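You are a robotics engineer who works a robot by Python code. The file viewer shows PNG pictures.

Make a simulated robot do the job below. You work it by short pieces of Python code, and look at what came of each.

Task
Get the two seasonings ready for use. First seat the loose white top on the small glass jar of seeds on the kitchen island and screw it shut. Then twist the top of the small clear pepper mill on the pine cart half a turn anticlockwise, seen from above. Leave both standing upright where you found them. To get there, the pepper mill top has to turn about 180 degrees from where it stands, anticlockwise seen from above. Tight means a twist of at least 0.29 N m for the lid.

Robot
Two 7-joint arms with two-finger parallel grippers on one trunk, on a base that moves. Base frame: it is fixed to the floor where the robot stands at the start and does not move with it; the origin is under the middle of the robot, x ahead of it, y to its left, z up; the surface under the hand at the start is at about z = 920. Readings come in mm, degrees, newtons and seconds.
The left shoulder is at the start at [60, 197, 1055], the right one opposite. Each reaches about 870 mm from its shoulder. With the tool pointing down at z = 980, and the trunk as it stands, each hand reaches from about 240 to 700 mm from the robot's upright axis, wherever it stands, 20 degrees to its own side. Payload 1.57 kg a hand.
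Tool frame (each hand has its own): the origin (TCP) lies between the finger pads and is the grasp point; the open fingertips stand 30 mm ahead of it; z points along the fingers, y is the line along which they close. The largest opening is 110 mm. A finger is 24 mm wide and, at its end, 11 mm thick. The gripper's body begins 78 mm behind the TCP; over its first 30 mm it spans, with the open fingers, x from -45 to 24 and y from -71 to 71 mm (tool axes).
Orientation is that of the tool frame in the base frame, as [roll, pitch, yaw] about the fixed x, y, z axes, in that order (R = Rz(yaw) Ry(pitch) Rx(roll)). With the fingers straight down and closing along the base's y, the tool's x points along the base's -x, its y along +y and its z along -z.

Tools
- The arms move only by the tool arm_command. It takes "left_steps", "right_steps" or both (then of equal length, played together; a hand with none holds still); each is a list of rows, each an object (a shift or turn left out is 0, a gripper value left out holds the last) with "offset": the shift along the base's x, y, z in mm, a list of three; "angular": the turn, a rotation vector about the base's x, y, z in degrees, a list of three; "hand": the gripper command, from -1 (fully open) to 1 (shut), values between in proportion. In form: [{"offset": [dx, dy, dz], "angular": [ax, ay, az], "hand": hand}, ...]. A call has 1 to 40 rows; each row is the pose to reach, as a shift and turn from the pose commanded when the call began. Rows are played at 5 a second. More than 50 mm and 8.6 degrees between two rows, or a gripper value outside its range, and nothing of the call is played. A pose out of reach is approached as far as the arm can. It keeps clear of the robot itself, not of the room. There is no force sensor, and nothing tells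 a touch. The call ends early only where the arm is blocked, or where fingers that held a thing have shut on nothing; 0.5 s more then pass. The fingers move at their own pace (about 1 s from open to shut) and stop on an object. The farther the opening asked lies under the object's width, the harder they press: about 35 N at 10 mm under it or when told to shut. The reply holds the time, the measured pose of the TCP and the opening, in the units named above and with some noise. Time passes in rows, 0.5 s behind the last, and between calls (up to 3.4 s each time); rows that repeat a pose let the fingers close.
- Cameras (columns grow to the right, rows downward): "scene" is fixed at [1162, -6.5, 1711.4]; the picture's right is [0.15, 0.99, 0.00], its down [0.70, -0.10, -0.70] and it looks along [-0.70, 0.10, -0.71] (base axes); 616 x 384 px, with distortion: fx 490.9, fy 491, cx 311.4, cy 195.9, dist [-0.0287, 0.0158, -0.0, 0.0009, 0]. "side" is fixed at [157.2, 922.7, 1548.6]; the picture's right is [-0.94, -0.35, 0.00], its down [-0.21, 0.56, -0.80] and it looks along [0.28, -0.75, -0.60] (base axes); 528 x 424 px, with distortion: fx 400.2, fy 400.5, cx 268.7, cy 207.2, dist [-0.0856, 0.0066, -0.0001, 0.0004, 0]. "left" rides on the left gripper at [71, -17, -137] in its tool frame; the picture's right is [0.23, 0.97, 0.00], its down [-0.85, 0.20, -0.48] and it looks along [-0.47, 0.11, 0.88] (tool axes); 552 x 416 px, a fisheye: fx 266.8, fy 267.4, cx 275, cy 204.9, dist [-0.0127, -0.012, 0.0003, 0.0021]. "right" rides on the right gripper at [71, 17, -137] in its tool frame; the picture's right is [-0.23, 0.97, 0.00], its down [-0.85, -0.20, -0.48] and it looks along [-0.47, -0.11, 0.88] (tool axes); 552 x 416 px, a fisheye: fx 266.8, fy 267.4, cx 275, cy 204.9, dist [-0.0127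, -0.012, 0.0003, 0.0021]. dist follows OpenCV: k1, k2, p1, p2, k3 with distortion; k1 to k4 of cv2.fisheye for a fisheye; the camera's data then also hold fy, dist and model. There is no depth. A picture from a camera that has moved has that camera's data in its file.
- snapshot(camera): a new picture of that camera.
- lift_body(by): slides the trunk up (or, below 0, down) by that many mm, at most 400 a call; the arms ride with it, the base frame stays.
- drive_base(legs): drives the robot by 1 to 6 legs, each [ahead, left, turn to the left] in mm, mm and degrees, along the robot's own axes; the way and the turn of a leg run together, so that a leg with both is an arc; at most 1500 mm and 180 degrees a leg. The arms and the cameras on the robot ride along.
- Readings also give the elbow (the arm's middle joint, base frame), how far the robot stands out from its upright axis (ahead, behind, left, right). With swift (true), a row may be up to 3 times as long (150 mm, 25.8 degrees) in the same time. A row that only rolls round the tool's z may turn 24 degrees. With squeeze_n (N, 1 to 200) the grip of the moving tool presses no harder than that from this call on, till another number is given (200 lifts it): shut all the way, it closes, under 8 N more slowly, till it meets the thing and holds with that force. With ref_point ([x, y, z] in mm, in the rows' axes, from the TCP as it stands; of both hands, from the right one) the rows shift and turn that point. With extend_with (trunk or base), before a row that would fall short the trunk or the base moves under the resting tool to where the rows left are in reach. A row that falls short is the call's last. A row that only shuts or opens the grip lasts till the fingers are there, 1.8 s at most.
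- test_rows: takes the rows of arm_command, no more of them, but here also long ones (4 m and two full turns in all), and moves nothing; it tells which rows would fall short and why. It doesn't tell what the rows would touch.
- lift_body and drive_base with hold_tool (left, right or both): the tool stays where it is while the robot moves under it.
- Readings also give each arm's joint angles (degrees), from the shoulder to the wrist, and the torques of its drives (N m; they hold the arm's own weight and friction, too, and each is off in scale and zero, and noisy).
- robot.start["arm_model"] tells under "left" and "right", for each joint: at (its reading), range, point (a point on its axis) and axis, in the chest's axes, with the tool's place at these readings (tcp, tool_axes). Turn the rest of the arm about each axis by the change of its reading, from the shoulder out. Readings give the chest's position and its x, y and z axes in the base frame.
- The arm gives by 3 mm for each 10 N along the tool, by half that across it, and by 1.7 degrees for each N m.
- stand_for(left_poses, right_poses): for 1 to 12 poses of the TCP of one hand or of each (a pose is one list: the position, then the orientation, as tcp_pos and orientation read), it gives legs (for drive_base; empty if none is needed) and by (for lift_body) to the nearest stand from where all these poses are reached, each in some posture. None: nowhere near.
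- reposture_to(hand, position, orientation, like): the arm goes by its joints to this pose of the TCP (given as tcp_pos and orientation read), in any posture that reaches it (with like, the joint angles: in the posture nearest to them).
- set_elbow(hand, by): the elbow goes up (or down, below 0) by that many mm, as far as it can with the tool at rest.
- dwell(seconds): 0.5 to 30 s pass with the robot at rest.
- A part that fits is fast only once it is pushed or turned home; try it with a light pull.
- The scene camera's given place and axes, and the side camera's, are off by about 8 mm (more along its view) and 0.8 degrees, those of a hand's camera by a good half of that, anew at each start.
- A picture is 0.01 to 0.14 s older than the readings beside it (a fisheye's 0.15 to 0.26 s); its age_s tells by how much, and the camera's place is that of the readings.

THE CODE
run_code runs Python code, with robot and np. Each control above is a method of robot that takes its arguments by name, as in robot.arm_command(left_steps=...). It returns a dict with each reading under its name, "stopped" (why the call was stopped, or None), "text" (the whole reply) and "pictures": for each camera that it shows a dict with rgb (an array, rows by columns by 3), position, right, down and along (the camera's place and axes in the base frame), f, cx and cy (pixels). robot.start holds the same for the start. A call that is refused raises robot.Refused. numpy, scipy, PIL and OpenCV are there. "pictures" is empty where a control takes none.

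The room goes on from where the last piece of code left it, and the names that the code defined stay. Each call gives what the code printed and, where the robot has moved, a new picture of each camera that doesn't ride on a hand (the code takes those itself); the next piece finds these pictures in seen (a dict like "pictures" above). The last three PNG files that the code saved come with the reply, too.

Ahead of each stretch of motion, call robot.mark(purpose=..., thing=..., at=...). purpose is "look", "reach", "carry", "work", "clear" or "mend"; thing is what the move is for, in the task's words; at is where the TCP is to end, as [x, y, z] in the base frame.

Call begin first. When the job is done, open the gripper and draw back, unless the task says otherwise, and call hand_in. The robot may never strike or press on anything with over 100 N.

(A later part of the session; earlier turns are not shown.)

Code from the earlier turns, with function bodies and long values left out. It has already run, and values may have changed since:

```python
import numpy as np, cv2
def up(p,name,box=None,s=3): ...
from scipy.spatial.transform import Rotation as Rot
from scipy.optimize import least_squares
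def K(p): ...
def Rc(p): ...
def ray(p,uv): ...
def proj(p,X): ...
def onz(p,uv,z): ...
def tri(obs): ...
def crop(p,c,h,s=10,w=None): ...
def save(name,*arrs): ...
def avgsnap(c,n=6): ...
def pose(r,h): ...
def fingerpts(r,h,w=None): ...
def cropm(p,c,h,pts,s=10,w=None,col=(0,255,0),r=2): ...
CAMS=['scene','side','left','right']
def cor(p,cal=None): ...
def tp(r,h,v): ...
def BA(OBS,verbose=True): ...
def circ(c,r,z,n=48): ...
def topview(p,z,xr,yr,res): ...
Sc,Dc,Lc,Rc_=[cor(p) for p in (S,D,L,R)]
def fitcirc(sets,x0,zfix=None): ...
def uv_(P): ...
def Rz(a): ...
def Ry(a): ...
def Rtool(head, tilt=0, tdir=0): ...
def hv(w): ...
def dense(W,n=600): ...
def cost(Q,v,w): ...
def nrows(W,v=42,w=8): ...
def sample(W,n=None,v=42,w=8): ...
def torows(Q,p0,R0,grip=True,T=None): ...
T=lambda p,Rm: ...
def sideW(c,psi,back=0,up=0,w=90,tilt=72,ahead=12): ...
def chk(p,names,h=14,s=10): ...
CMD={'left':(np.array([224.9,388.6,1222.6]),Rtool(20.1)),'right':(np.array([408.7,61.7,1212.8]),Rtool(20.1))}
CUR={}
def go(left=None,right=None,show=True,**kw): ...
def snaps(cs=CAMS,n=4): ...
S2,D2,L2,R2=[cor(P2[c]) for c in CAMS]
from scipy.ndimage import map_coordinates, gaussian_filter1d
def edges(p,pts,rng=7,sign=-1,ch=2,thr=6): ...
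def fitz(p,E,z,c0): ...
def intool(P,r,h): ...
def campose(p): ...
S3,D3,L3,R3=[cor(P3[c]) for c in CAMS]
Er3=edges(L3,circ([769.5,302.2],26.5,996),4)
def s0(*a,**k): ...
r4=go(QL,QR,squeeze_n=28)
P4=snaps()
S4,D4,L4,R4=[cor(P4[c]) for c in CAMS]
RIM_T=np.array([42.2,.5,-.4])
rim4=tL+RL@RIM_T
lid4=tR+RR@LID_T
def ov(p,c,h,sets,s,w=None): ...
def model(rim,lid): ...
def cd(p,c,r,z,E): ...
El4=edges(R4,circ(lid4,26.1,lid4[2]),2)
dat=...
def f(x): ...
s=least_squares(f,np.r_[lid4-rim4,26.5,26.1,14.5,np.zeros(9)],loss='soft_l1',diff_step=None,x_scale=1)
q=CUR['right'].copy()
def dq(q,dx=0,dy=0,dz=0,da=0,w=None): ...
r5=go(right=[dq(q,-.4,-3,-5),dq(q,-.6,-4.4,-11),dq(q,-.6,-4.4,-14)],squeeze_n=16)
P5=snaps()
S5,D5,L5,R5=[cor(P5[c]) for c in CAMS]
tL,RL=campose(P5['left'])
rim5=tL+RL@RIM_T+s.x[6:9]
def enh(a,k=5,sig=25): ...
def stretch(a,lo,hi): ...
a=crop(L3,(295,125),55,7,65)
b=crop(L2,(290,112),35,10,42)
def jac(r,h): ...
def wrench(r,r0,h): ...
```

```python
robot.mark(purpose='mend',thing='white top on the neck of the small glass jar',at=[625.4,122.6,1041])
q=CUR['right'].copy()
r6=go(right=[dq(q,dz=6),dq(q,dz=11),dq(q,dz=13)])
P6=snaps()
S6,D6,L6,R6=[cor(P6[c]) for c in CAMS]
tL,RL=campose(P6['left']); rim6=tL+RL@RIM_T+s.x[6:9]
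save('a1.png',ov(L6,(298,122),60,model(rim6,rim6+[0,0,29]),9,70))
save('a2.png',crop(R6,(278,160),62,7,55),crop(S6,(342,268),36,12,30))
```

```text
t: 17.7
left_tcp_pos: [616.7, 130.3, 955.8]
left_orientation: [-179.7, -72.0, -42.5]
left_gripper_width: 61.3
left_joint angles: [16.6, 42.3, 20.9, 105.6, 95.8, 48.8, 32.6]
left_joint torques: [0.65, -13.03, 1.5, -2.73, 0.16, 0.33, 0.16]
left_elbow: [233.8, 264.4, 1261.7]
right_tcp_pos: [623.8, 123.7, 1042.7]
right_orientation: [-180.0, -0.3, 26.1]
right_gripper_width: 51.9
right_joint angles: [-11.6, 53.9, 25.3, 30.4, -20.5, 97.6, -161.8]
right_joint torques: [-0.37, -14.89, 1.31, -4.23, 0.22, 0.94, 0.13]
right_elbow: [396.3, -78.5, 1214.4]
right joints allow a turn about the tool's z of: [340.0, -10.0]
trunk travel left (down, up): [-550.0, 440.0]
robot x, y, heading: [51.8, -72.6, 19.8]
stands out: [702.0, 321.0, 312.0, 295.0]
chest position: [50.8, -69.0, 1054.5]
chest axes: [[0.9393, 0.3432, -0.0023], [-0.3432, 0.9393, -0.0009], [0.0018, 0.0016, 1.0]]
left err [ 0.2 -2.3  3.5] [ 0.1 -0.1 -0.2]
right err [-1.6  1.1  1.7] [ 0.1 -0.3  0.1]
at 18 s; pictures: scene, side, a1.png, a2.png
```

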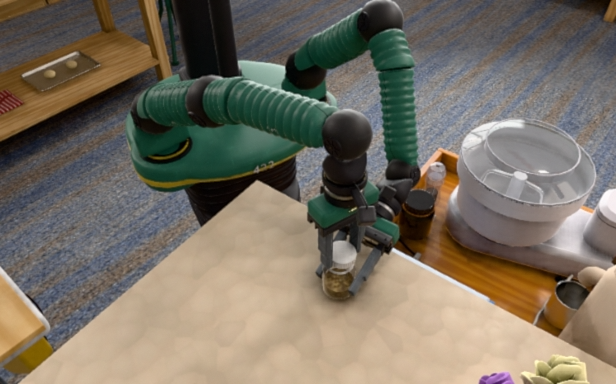

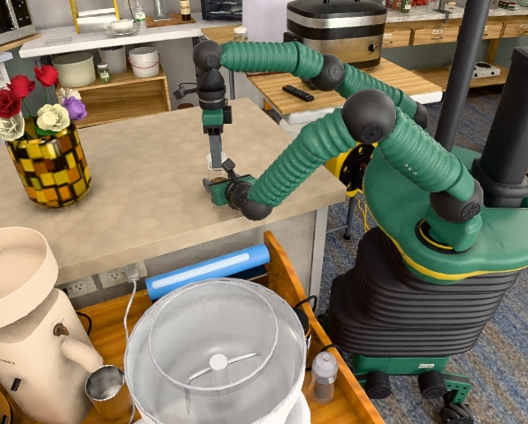

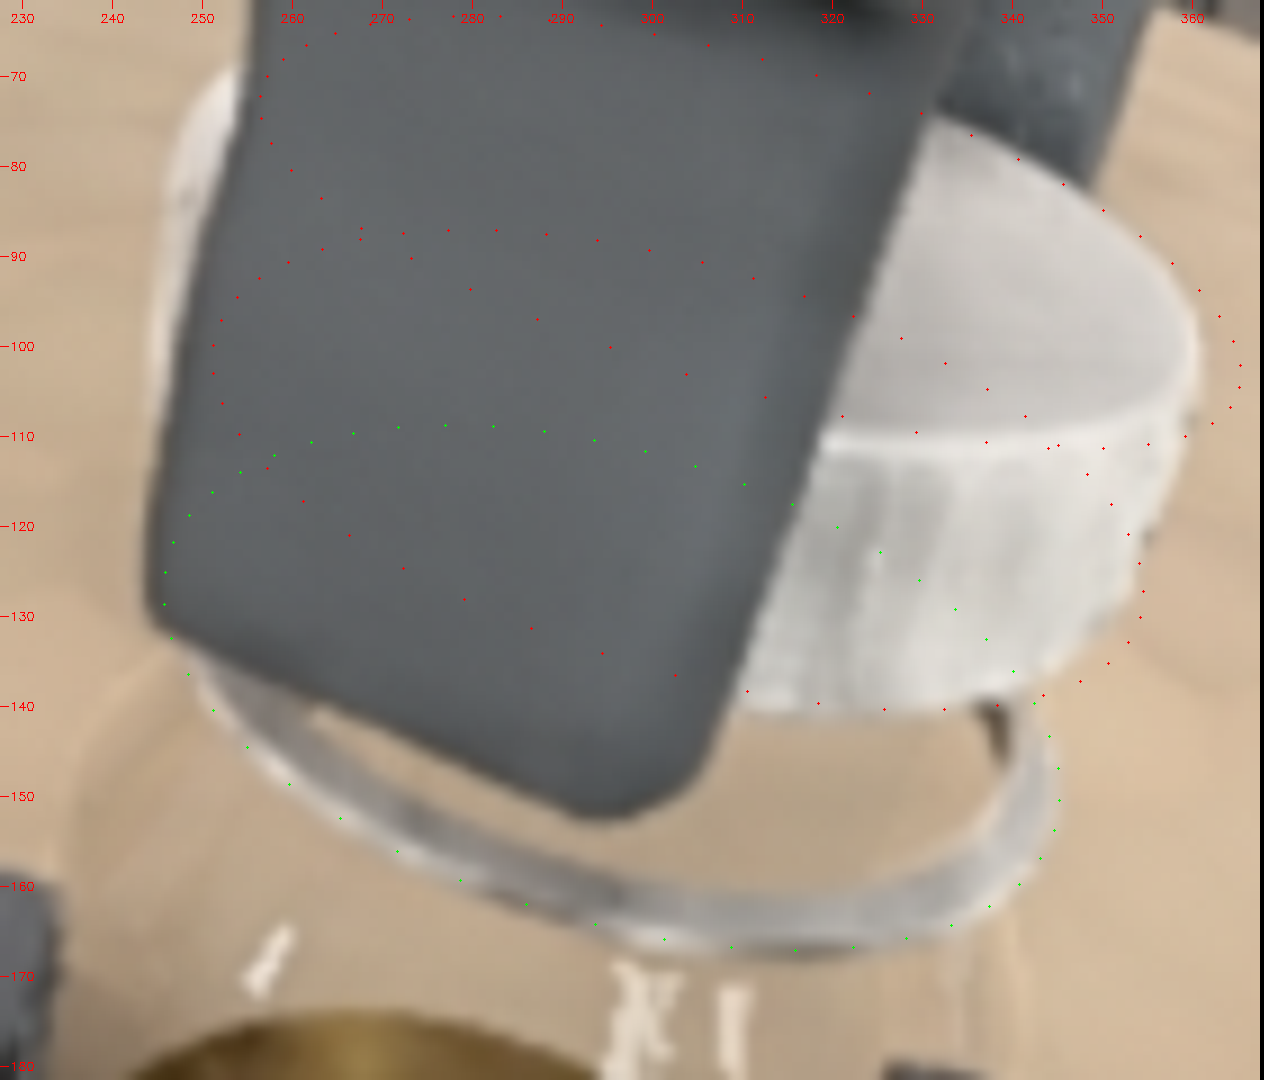

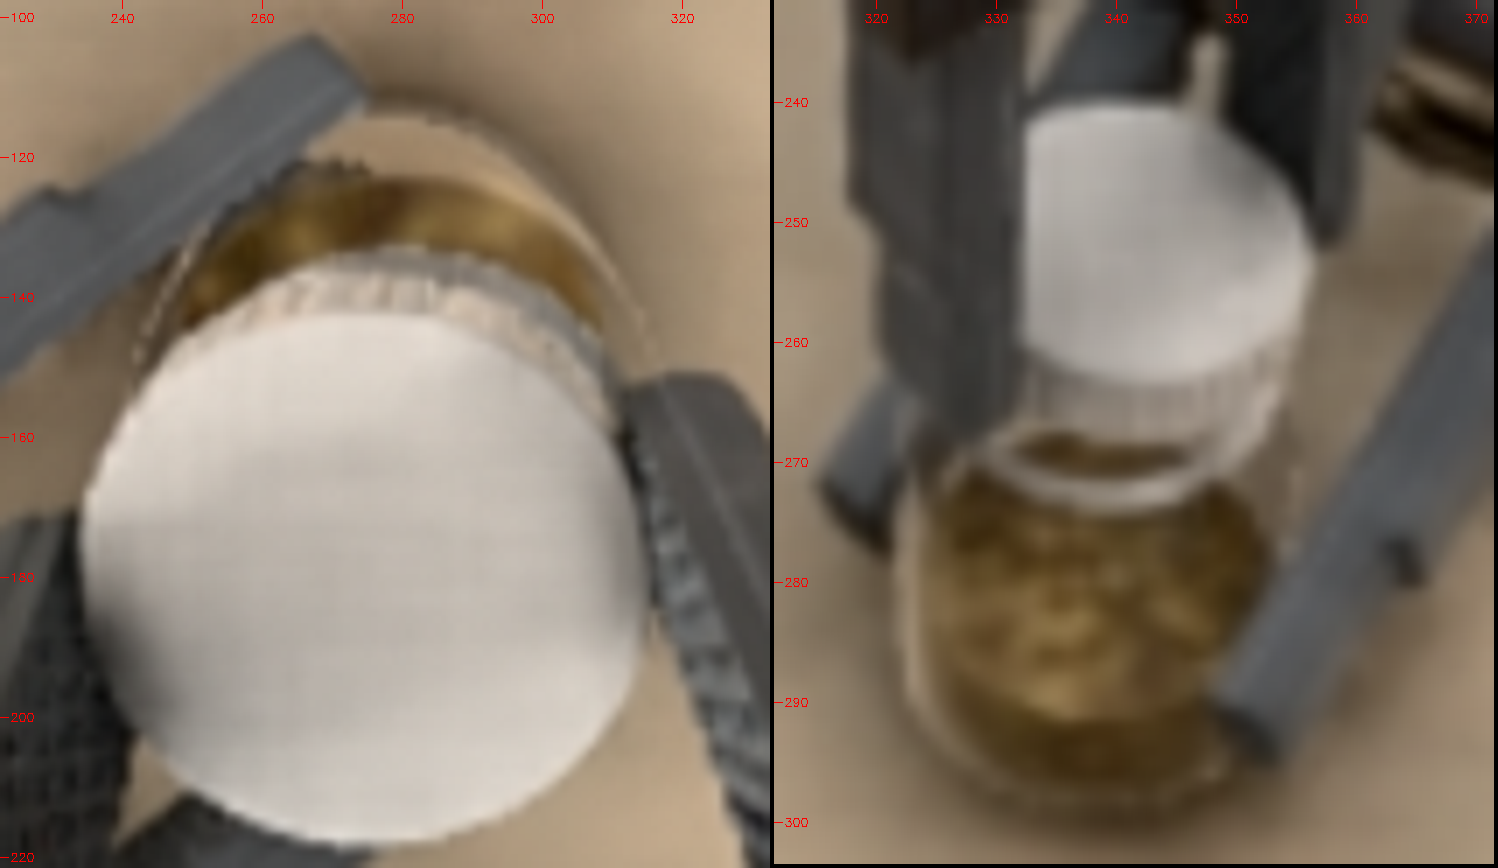

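```python
def circ3(c,r,Rm,n=360):
    a=np.linspace(0,2*np.pi,n,endpoint=False); return np.array(c)+np.c_[r*np.cos(a),r*np.sin(a),0*a]@Rm.T
def near(p,pts,E):
    uv=proj(p,pts); cen=uv.mean(0); n=len(uv); out=[]
    for e in np.array(E,float):
        i=np.linalg.norm(uv-e,axis=1).argmin(); t=uv[(i+1)%n]-uv[i-1]; nn=np.array([t[1],-t[0]]); nn/=np.linalg.norm(nn)
        if nn@(uv[i]-cen)<0: nn=-nn
        out.append((uv[i],nn))
    return out
def cd3(p,pts,E): return np.array([nn@(e-u) for e,(u,nn) in zip(np.array(E,float),near(p,pts,E))])
def refine(p,pts,E,rng=2.5,sign=-1,onmodel=False):
    im=np.asarray(p['rgb'],float)[...,2]; ss=np.arange(-rng-2,rng+2,.1); out=[]
    for e,(u,nn) in zip(np.array(E,float),near(p,pts,E)):
        if onmodel: e=u
        t=np.array([-nn[1],nn[0]])
        v=sum(map_coordinates(im,[e[1]+k*t[1]+ss*nn[1],e[0]+k*t[0]+ss*nn[0]],order=1) for k in(-1,0,1)); g=sign*gaussian_filter1d(v,6,order=1); g[np.abs(ss)>rng]=-99
        out.append(e+ss[g.argmax()]*nn)
    return np.array(out)
def lidfit(P,man,d0,onmodel=False):
    cams={c:cor(P[c]) for c in man}; tL,RL=campose(P['left']); rim=tL+RL@RIM_T; I=np.eye(3)
    sh0={'left':s.x[6:9],'scene':s.x[9:12],'right':s.x[12:15]}
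    dat=[]
    for c,(Er,Et,Eb,sg) in man.items():
        p=cams[c]; cc=rim+sh0[c]
        dat.append((p,Er3[::3] if c=='left' else refine(p,circ3(cc,26.6,I),Er,1.5),refine(p,circ3(cc+d0,26.3,I),Et,1.5),refine(p,circ3(cc+d0-[0,0,14],26.3,I),Eb,1.5) if len(Eb) else [],sg))
    def f(x):
        d=x[:3]; rr,rl,th=x[3:6]; Rt=Rot.from_rotvec(np.radians([x[6],x[7],0])).as_matrix(); res=[]
        for i,(p,Er,Et,Eb,sg) in enumerate(dat):
            c=rim+x[8+3*i:11+3*i]; l=c+d
            res+=list(cd3(p,circ3(c,rr,I),Er)/sg)+list(cd3(p,circ3(l,rl,Rt),Et)/sg)
            if len(Eb): res+=list(cd3(p,circ3(l-th*Rt[:,2],rl,Rt),Eb)/sg)
            res+=list(x[8+3*i:11+3*i]/3)
        return np.r_[res,(rl-26.3)/.2,(rr-26.65)/.2,(th-14)/.5]
    z=least_squares(f,np.r_[d0,26.6,26.3,14,0,0,np.zeros(3*len(dat))],loss='soft_l1')
    print('d',np.round(z.x[:3],2).tolist(),'sizes',z.x[3:6],'tilt',z.x[6:8],'sd',np.sqrt(np.diag(np.linalg.inv(z.jac.T@z.jac)))[:8],'max',np.abs(z.fun).max().round(1)); return z.x
Rrim=[(280,133.3),(290,134.7),(300,139.8),(308,147)]
Rtop=[(255,147.5),(265,143.5),(275,142.3),(285,143.5),(295,148),(305,156),(313,170),(312,195),(300,210),(288,216),(275,218),(260,215),(236,167),(243,156)]
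man4={'left':([],[(330,74),(340,78.5),(346,82.5),(355,90.5),(360.2,101),(246.5,78),(249,69.5),(320,109),(330,110),(345,110.5)],[(311,138),(320,139.3),(331,138.6),(346,133)],.6),
'scene':([(330,271.3),(340,274.2),(348,271.5),(353,266)],[(336,241),(342,240),(350,241.8),(356,246.5),(357.8,252),(344,263),(336,261.8),(352,261.2)],[(336,267.5),(342,268)],.35),'right':(Rrim,Rtop,[],.5)}
man6={'left':([],[(333,75),(340,78),(346,81.5),(355,90),(361.2,101),(246,82),(249,73),(322,112),(330,112.5),(345,111)],[(312,140.7),(320,141),(331,140),(346,134)],.6),
'scene':([(330,271.8),(340,274.3),(348,271.8),(335,273.7)],[(335,241),(342,240),(350,242.5),(354.5,247),(356.3,252),(344,263.3),(336,262),(352,261)],[(336,267.7),(342,268)],.35),'right':(Rrim,Rtop,[],.5)}
x4=lidfit(P4,man4,np.array([.6,4.4,30]));x6=lidfit(P6,man6,np.array([.6,2,29]))
```

```text
d [0.53, 4.82, 29.68] sizes [26.8 26.3 13.7] tilt [-2.1  0.3] sd [0.2 0.4 0.3 0.2 0.1 0.3 0.6 0.6] max 2.0
d [-0.06, 4.64, 28.93] sizes [26.8 26.2 13.7] tilt [-4.3  1.3] sd [0.2 0.4 0.3 0.2 0.1 0.3 0.5 0.7] max 2.7
at 18 s; pictures: none, as the robot has not moved
```

```python
robot.mark(purpose='mend',thing='white top on the neck of the small glass jar',at=[624.9,121.1,1045])
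q=CUR['right'].copy()
r7=go(right=[dq(q,dz=3),dq(q,-.5,-1.5,4)])
P7=snaps()
S7,D7,L7,R7=[cor(P7[c]) for c in CAMS]
tL,RL=campose(P7['left']); rim7=tL+RL@RIM_T+s.x[6:9]
save('a1.png',ov(L7,(302,117),60,model(rim7,rim7+[0,0,33]),9,70))
save('a2.png',crop(R7,(278,160),62,7,55),crop(S7,(342,268),36,12,30))
```

```text
t: 19.1
left_tcp_pos: [617.5, 130.8, 956.0]
left_orientation: [-180.0, -72.0, -42.2]
left_gripper_width: 61.3
left_joint angles: [16.8, 42.3, 20.8, 105.7, 95.7, 49.0, 32.7]
left_joint torques: [0.45, -13.57, 1.88, -4.15, 0.52, 0.54, -0.09]
left_elbow: [234.4, 263.0, 1261.7]
right_tcp_pos: [623.5, 117.8, 1045.9]
right_orientation: [-180.0, 0.2, 25.9]
right_gripper_width: 51.9
right_joint angles: [-11.0, 53.1, 25.4, 31.5, -20.2, 97.8, -161.7]
right_joint torques: [-0.42, -18.42, 2.15, -6.3, 0.25, -0.11, 0.11]
right_elbow: [396.9, -85.1, 1216.1]
right joints allow a turn about the tool's z of: [340.0, -10.0]
trunk travel left (down, up): [-550.0, 440.0]
robot x, y, heading: [52.0, -72.5, 19.8]
stands out: [700.0, 321.0, 312.0, 295.0]
chest position: [52.2, -68.6, 1054.8]
chest axes: [[0.9393, 0.3432, -0.0026], [-0.3432, 0.9393, -0.0004], [0.0023, 0.0013, 1.0]]
left err [ 1.  -1.8  3.7] [-0.   0.  -0.2]
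right err [-1.4 -3.3  0.9] [-0.1  0.2 -0.1]
at 19 s; pictures: scene, side, a1.png, a2.png
```

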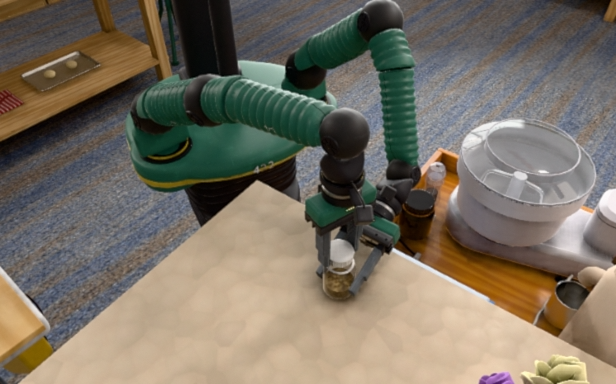

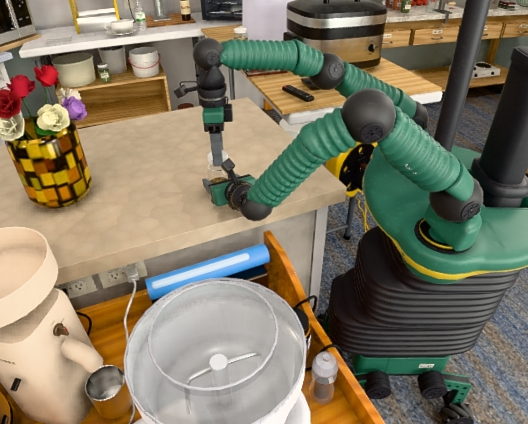

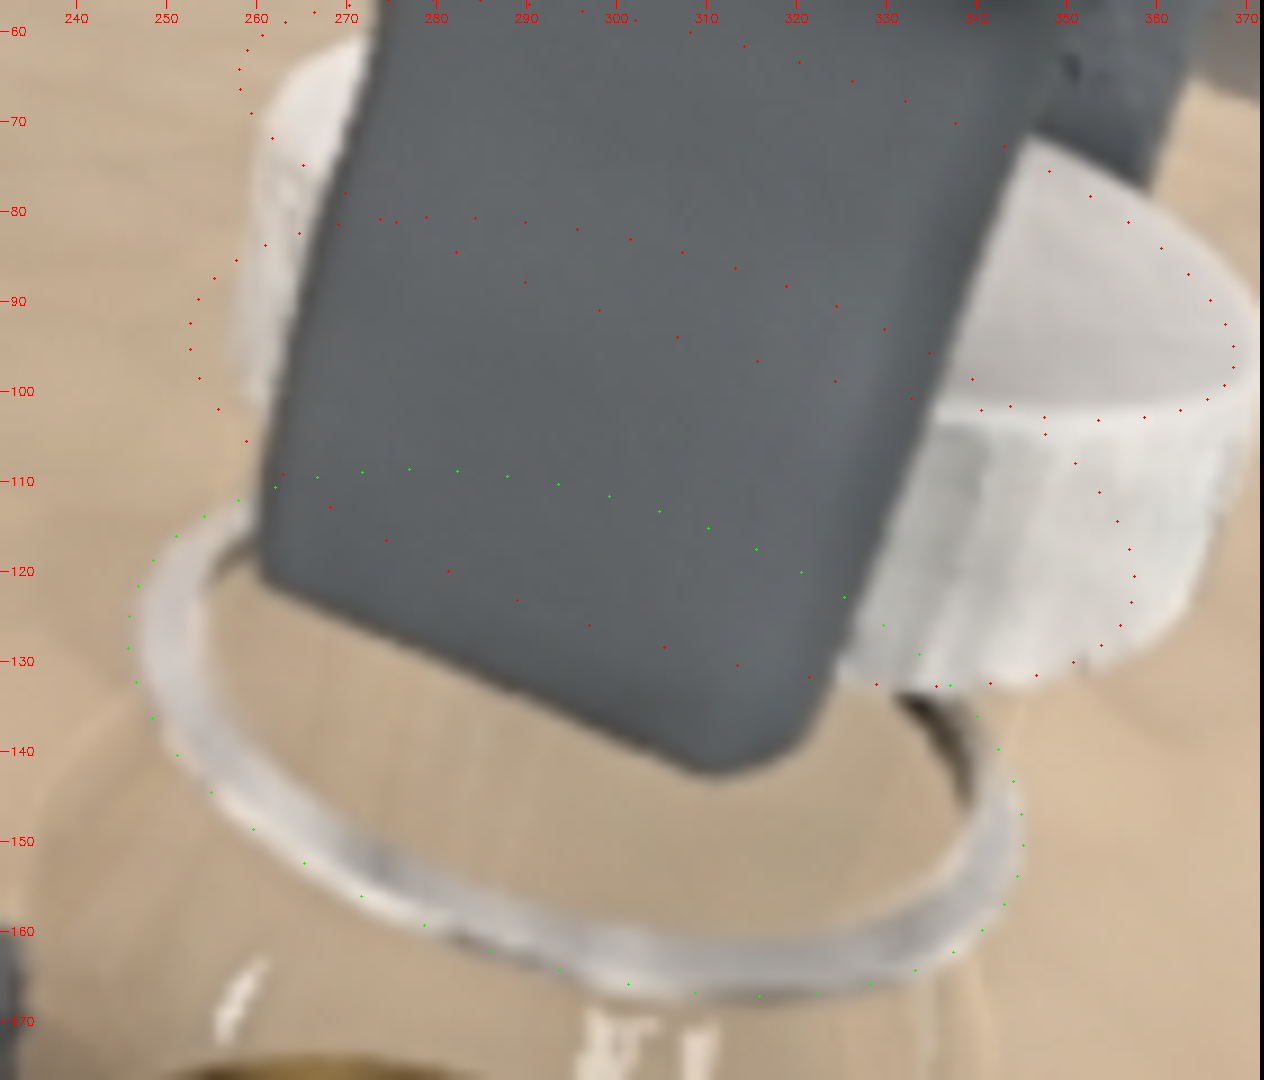

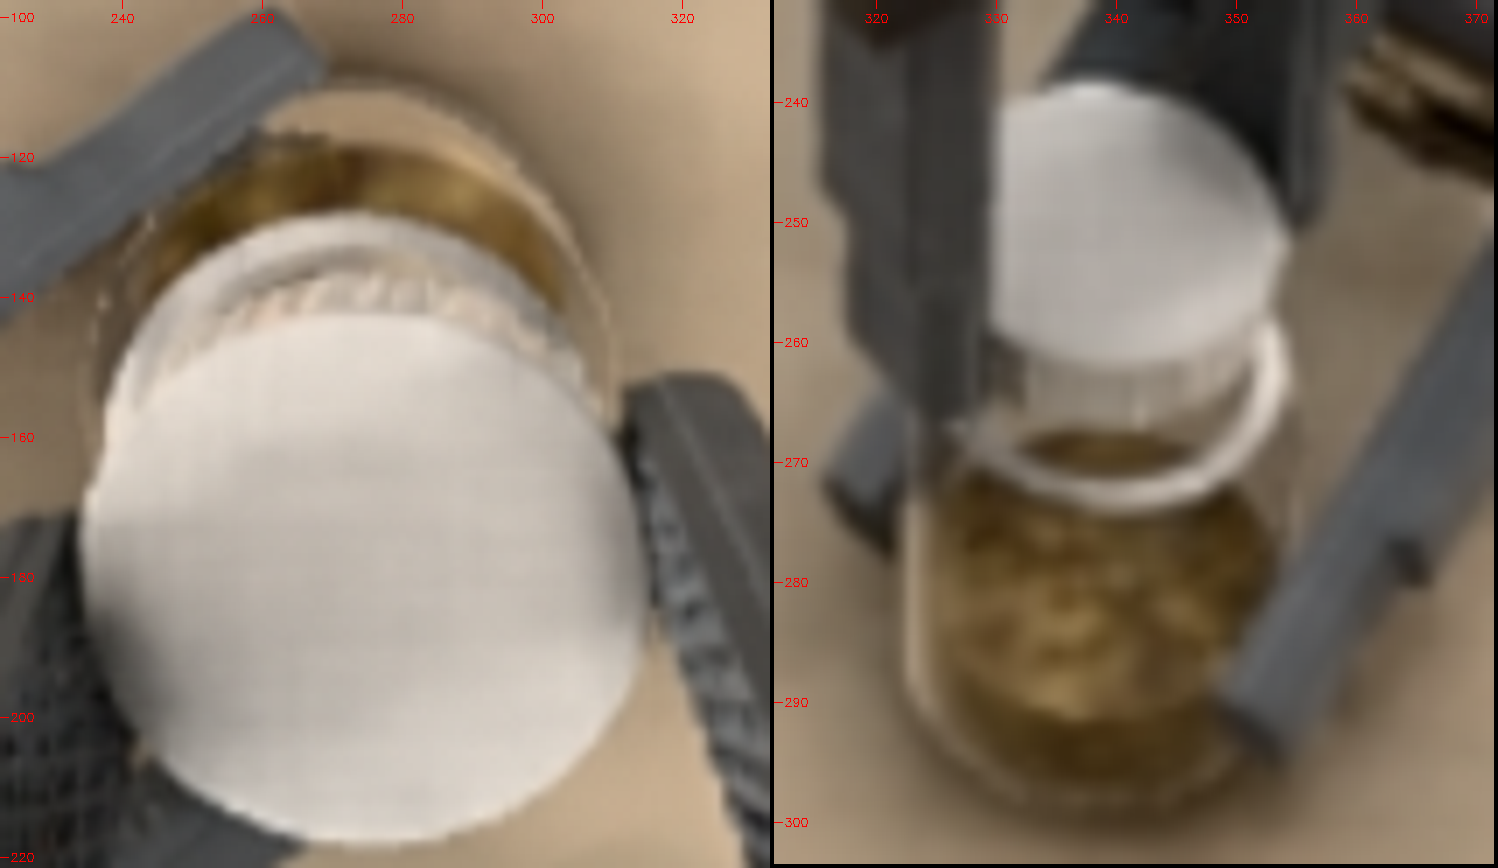

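```python
Rtop2=[(265,143.5),(275,142.3),(285,143.5),(295,148),(313,170),(312,195),(300,210),(288,216),(275,218),(260,215),(234.3,175)]
man7={'left':([],[(348,72),(357,77),(366,84),(371.3,93),(260.5,69),(263,64.5),(269,61.2),(338,104),(348,104.5),(360,104)],[(328,132.5),(340,133.5),(352,131.5),(361,126.5),(258,100)],.6),
'scene':([(330,271.3),(340,274.3),(348,272),(353.3,266),(354.3,262)],[(333,239.2),(339,238.2),(346,240),(351.5,244.5),(354.2,251),(341,262),(333,260.5),(348,260.5)],[(336,266.2),(342,266.7)],.35),
'right':([(240,149),(248,137.5),(260,130),(272,128),(285,130),(296,136),(304,145)],Rtop2,[],.5)}
x7=lidfit(P7,man7,np.array([-1.5,-2,33]))
```

```text
d [-1.32, -1.44, 32.72] sizes [26.7 26.2 13.9] tilt [-3.7  1. ] sd [0.2 0.3 0.3 0.2 0.1 0.3 0.5 0.4] max 2.7
at 19 s; pictures: none, as the robot has not moved
```

```python
robot.mark(purpose='carry',thing='white top onto the neck of the small glass jar',at=[626.4,123.1,1028])
def brief(r,h='right'):
    t,Rm=pose(r,h); print('cmd',CUR[h][:4],'err',t-CMD[h][0],Rot.from_matrix(Rm@CMD[h][1].T).as_rotvec(degrees=True),'w',r[h+'_gripper_width'],'R',r['right_joint torques'],'L',r['left_joint torques'])
q=CUR['right'].copy()
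r=go(right=[dq(q,1.5,2,0),dq(q,1.5,2,-2),dq(q,1.5,2,-6.5)],show=False); brief(r)
while r['right_joint torques'][1]<-13.3 and CUR['right'][2]>1027 and not r['stopped']:
    r=go(right=[dq(CUR['right'],dz=-3)],show=False); brief(r)
r8=r;P8=snaps()
S8,D8,L8,R8=[cor(P8[c]) for c in CAMS]
tL,RL=campose(P8['left']); rim8=tL+RL@RIM_T+s.x[6:9]
save('a1.png',ov(L8,(302,127),60,model(rim8,rim8+[0,0,32.7-(1045.9-r['right_tcp_pos'][2])]),9,70))
save('a2.png',crop(R8,(278,160),62,7,55),crop(S8,(342,268),36,12,30))
```

```text
cmd [ 626.4  123.1 1038.5  206. ] err [-1.8 -1.3  0.5] [-0.1  0.2 -0.1] w 51.9 R [-0.65, -18.37, 1.88, -5.76, 0.18, -0.17, 0.06] L [0.86, -13.14, 2.18, -3.73, 0.54, 0.64, -0.14]
cmd [ 626.4  123.1 1035.5  206. ] err [-0.9 -1.2  1.6] [-0.1  0.2 -0.1] w 51.9 R [-0.4, -18.41, 2.05, -6.23, 0.2, -0.19, 0.09] L [0.24, -13.91, 1.98, -3.65, 0.42, 0.55, -0.12]
cmd [ 626.4  123.1 1032.5  206. ] err [-0.8 -1.5  4.3] [ 0.3  0.1 -0.1] w 51.9 R [0.72, -15.35, 0.78, -4.44, -0.35, -0.32, 0.1] L [0.11, -13.52, 2.09, -3.7, 0.17, 0.98, -0.13]
cmd [ 626.4  123.1 1029.5  206. ] err [-1.4 -1.   5.9] [ 0.6 -0.1 -0.2] w 51.9 R [0.06, -12.32, 0.17, -3.39, -0.49, -0.14, 0.05] L [0.0, -13.38, 2.02, -3.67, 0.04, 1.08, -0.19]
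at 22 s; pictures: scene, side, a1.png, a2.png
```

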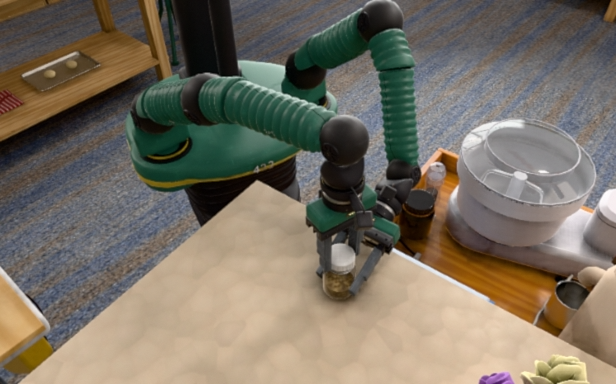

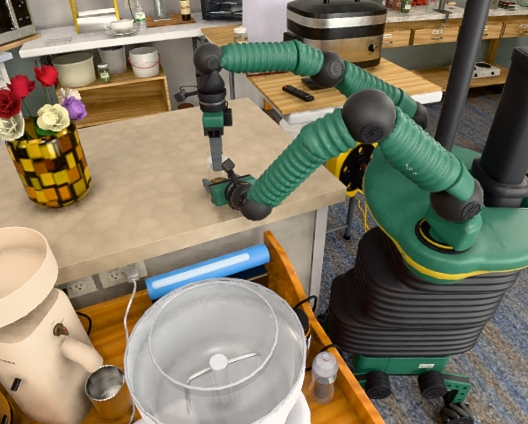

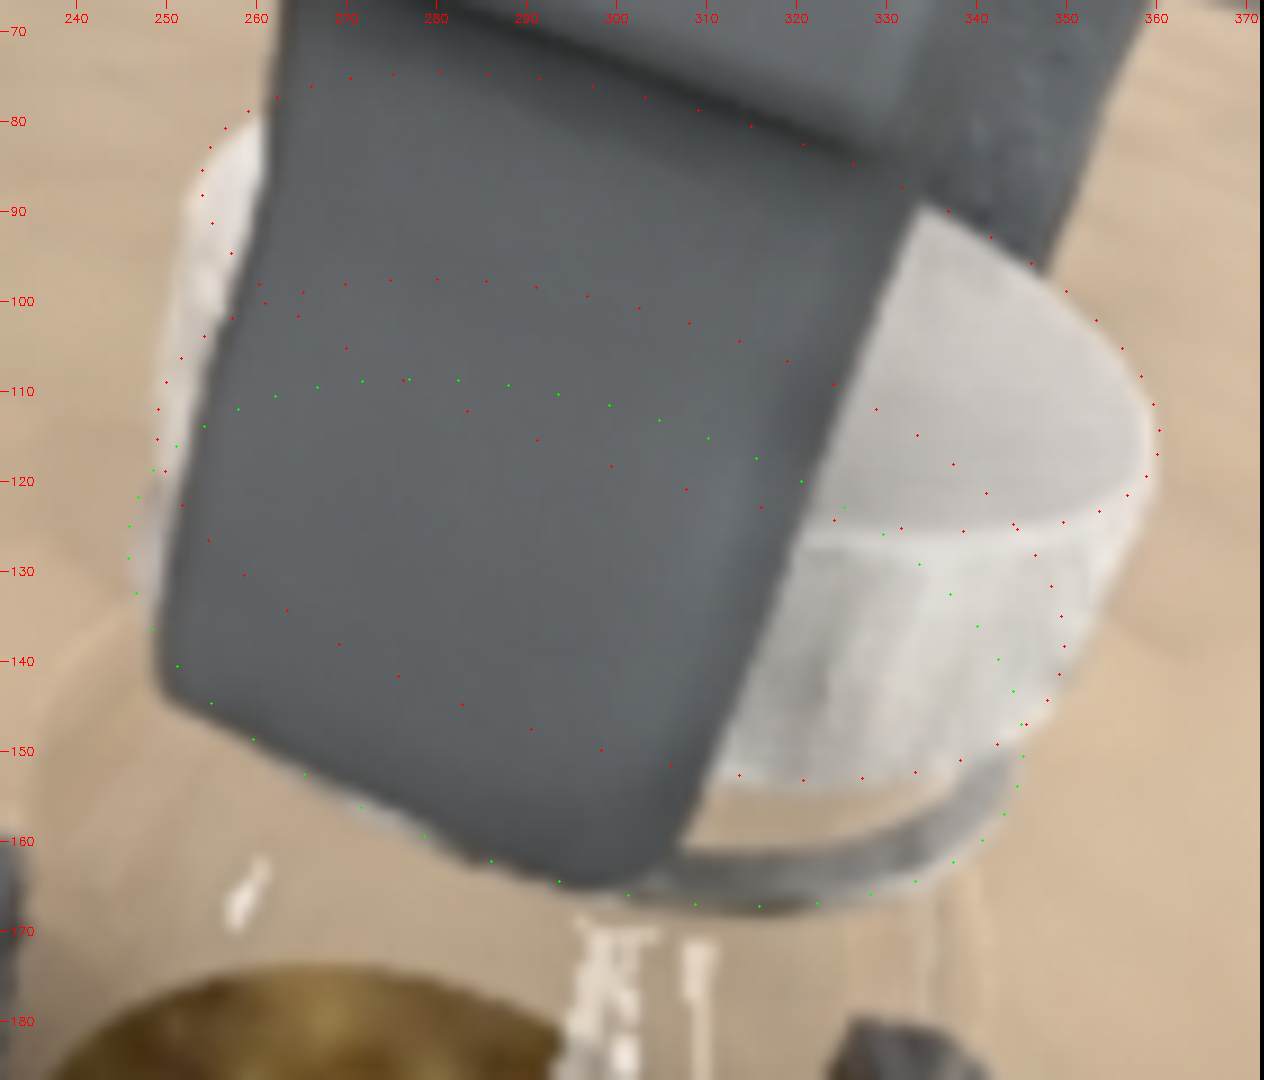

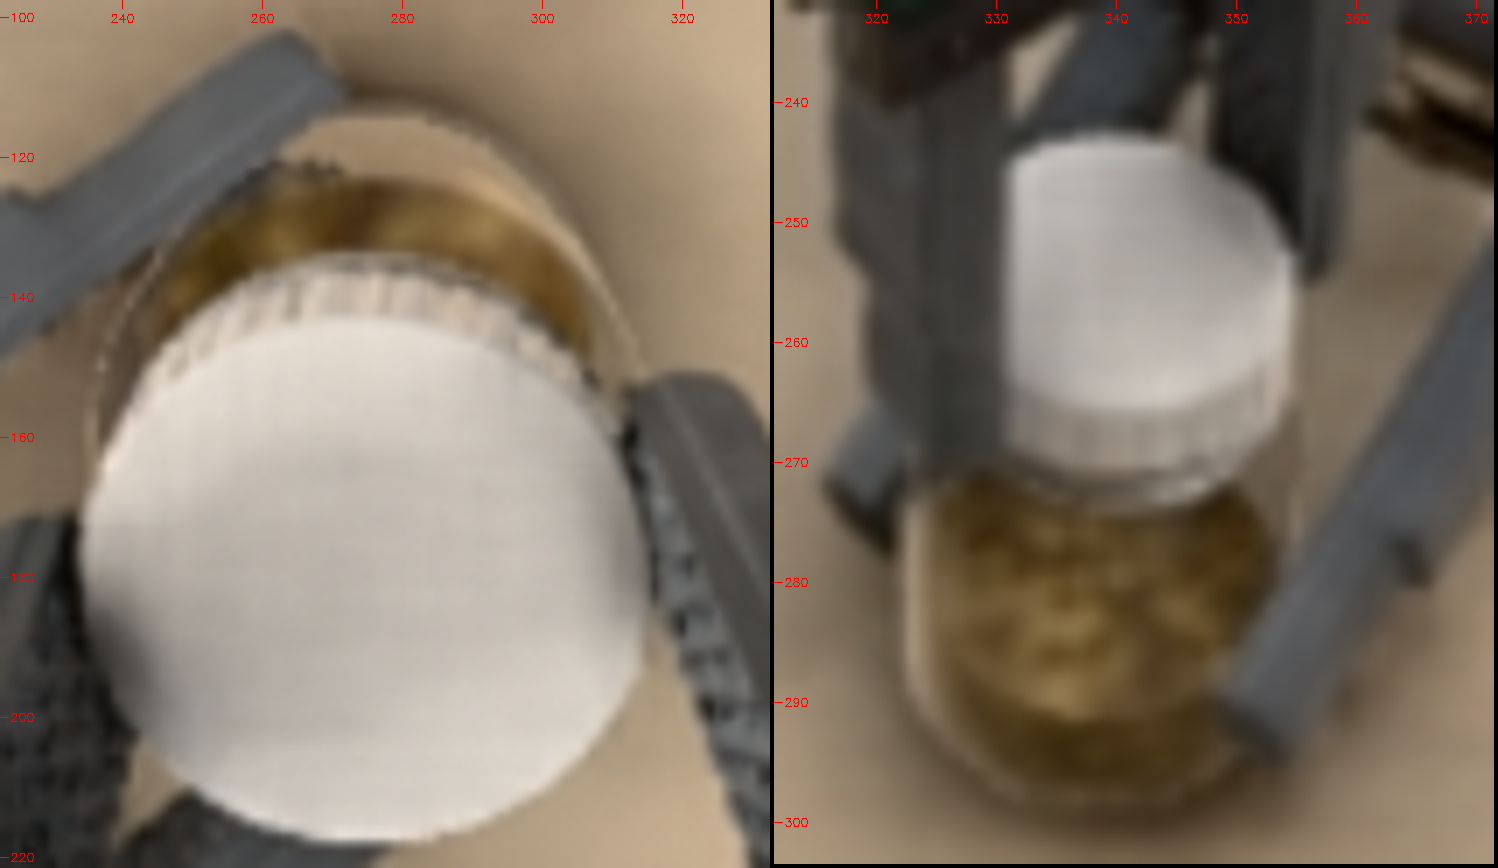

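```python
robot.mark(purpose='work',thing='screw the white top shut on the small glass jar',at=[626.4,123.1,1028])
q=CUR['right'].copy(); seat=q.copy()
ang=np.cumsum([6,12,16,16,16,16,16,16,16,16,14,10])
r9=go(right=[dq(q,dz=-1.0*a/170,da=-a) for a in ang],show=False); brief(r9); print(r9['right_joint angles'])
P9=snaps()
def look(P,dz):
    L_=cor(P['left']); tL,RL=campose(P['left']); rim=tL+RL@RIM_T+s.x[6:9]
    save('a1.png',ov(L_,(295,165),95,model(rim,rim+[0,0,dz]),6,80),crop(cor(P['right']),(278,165),62,7,55))
look(P9,19)
```

```text
cmd [ 626.4  123.1 1028.5   36. ] err [ 0.3 -1.4  5. ] [ 0.1 -0.8  0.3] w 51.9 R [-0.26, -13.69, -0.01, -2.47, 0.22, 1.71, 0.08] L [1.5, -13.86, 0.57, -4.05, 0.88, 0.07, 0.3]
[-17.9, 50.9, 1.7, 35.5, -1.7, 92.7, 2.6]
at 24 s; pictures: scene, side, a1.png
```

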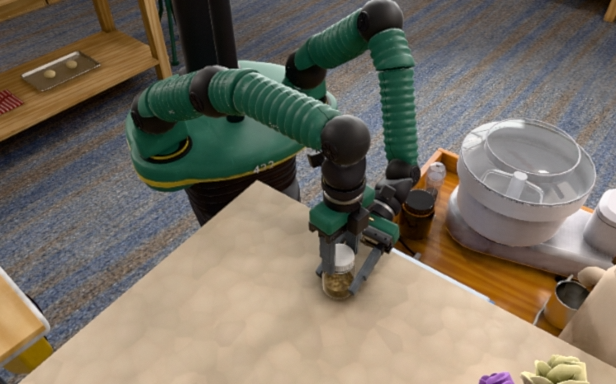

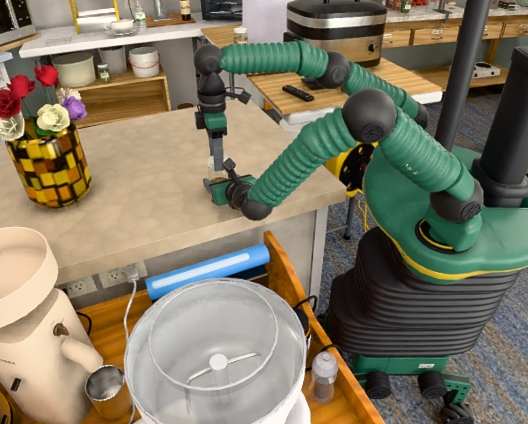

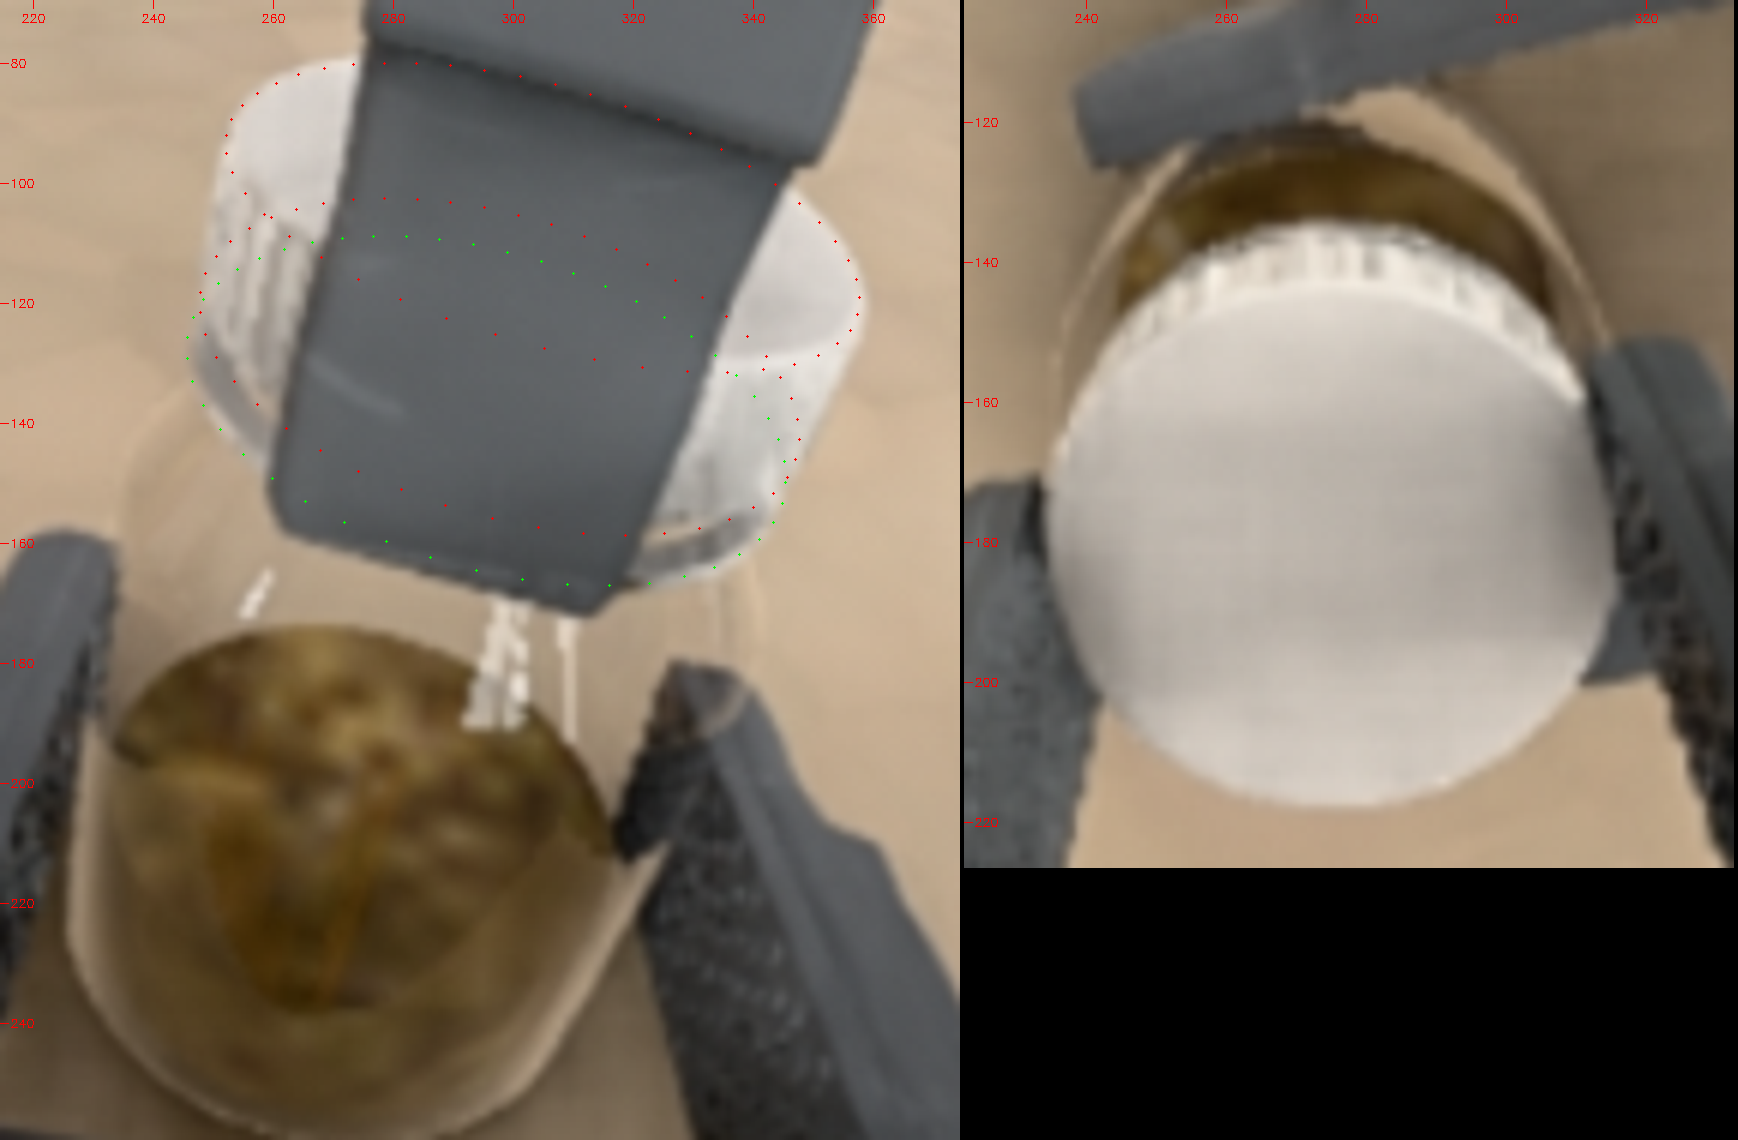

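```python
def screw(total,n,pitch=3.6,**kw):
    q=CUR['right'].copy(); r=go(right=[dq(q,dz=-pitch*a/360,da=-a) for a in np.linspace(0,total,n+1)[1:]],show=False,**kw); brief(r); print('  j7',r['right_joint angles'][6]); return r
for tot,n in ((80,5),(40,3),(38,3)):
    r=screw(tot,n)
    if r['stopped'] or r['right_joint torques'][6]>.3: break
r10=r;P10=snaps();look(P10,18)
```

```text
cmd [ 626.4  123.1 1027.7  -44. ] err [-0.1 -3.   4.8] [-0.3 -0.2 -0. ] w 51.8 R [-1.12, -14.21, 0.23, -3.9, 0.64, 0.96, 0.3] L [1.24, -13.65, 1.16, -4.97, 1.02, 0.43, 0.2]
  j7 80.0
cmd [ 626.4  123.1 1027.3  -84. ] err [-1.1 -1.7  2.9] [ 0.  -0.2  1.2] w 51.8 R [0.38, -16.09, -1.15, -4.12, 0.09, 0.39, 0.73] L [1.75, -14.39, 0.44, -4.81, 1.36, -0.29, 0.16]
  j7 117.4
at 27 s; pictures: scene, side, a1.png
```

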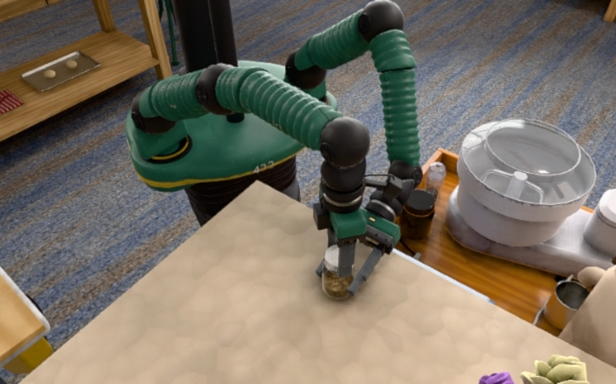

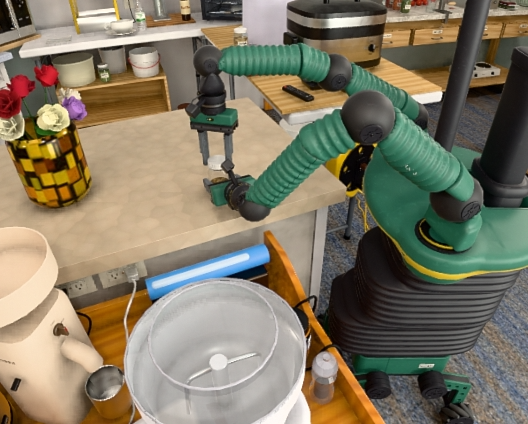

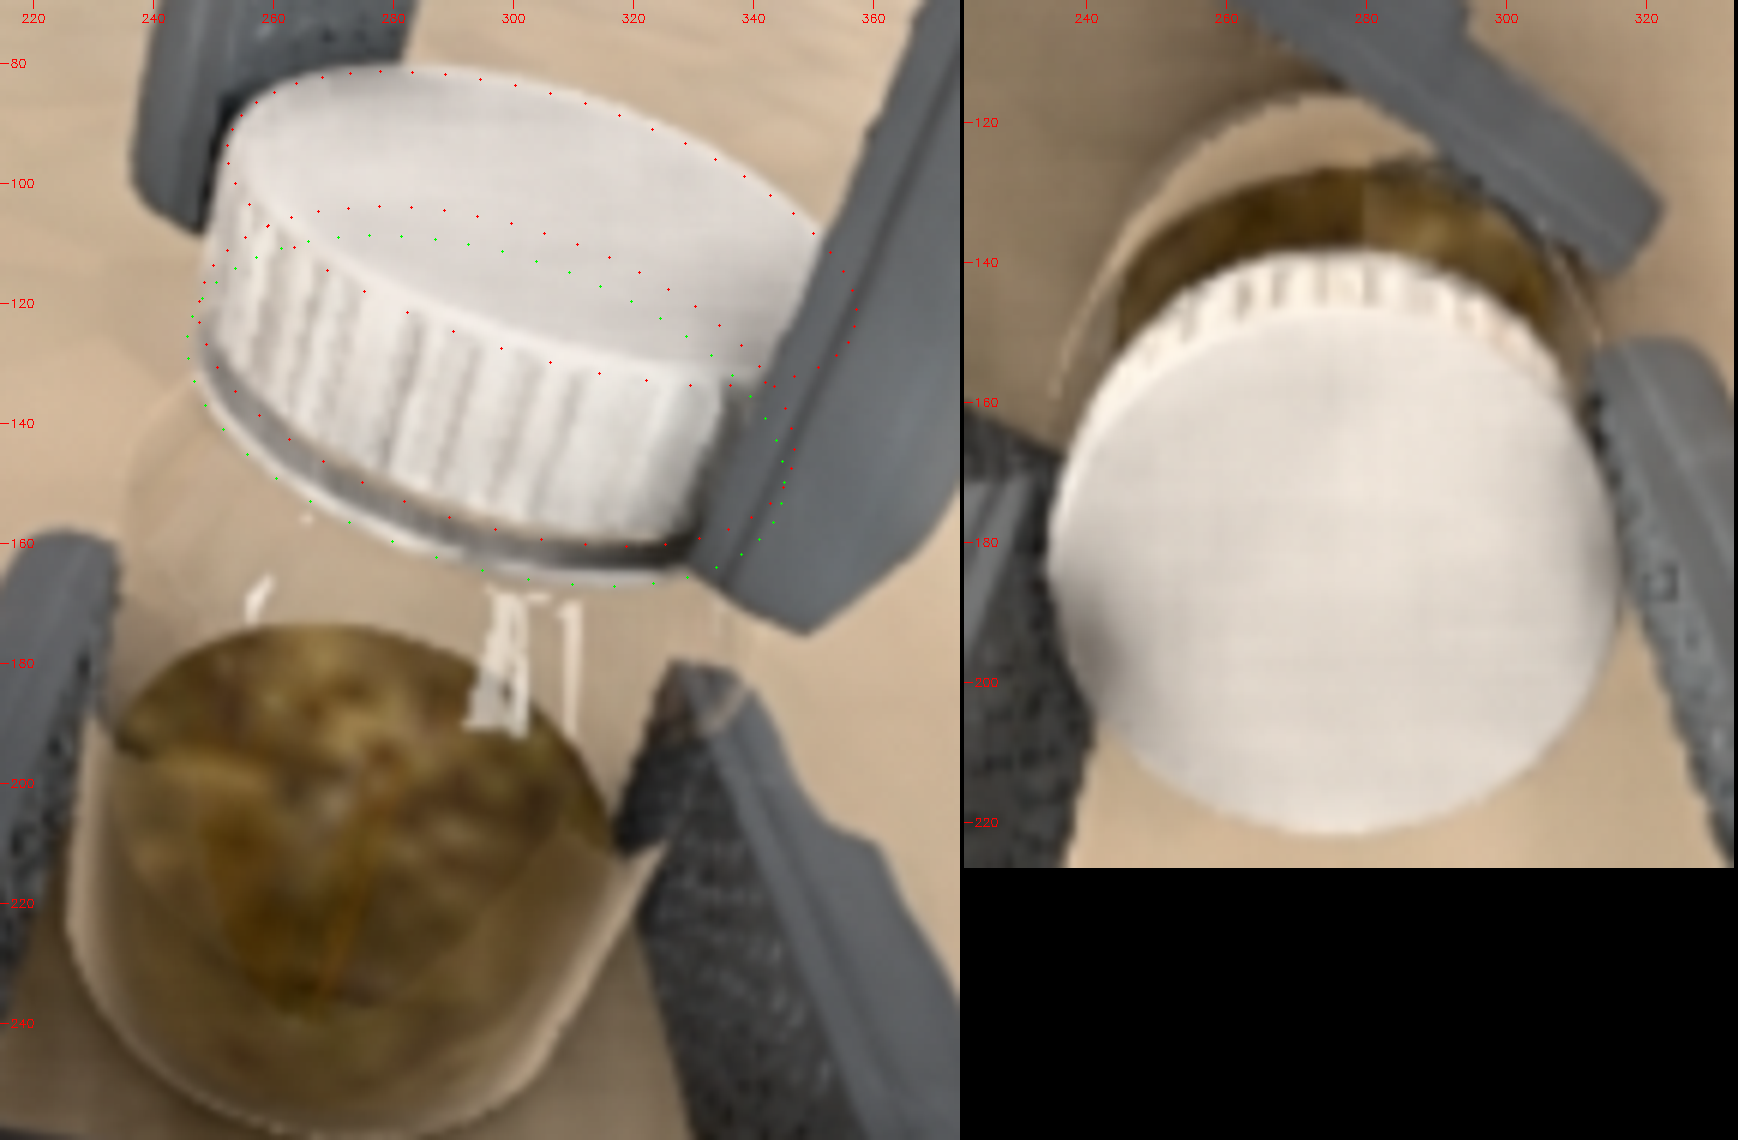

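```python
robot.mark(purpose='work',thing='light pull on the white top of the small glass jar',at=[626.4,123.1,1033])
q=CUR['right'].copy()
r11=go(right=[dq(q,dz=3),dq(q,dz=5.5)],show=False); brief(r11)
P11=snaps()
def lk(P,dz):
    L_=cor(P['left']); tL,RL=campose(P['left']); rim=tL+RL@RIM_T+s.x[6:9]
    return ov(L_,(300,130),55,model(rim,rim+[0,0,dz]),7,62)
save('a1.png',lk(P10,18.5),lk(P11,18.5))
```

```text
cmd [ 626.4  123.1 1032.8  -84. ] err [ 0.3 -0.7 -2.3] [-0.2 -0.1  1.2] w 51.4 R [0.25, -21.46, -1.47, -7.14, 0.01, 0.54, 0.67] L [1.64, -13.32, 0.56, -3.59, 1.05, -0.45, 0.1]
at 28 s; pictures: scene, side, a1.png
```

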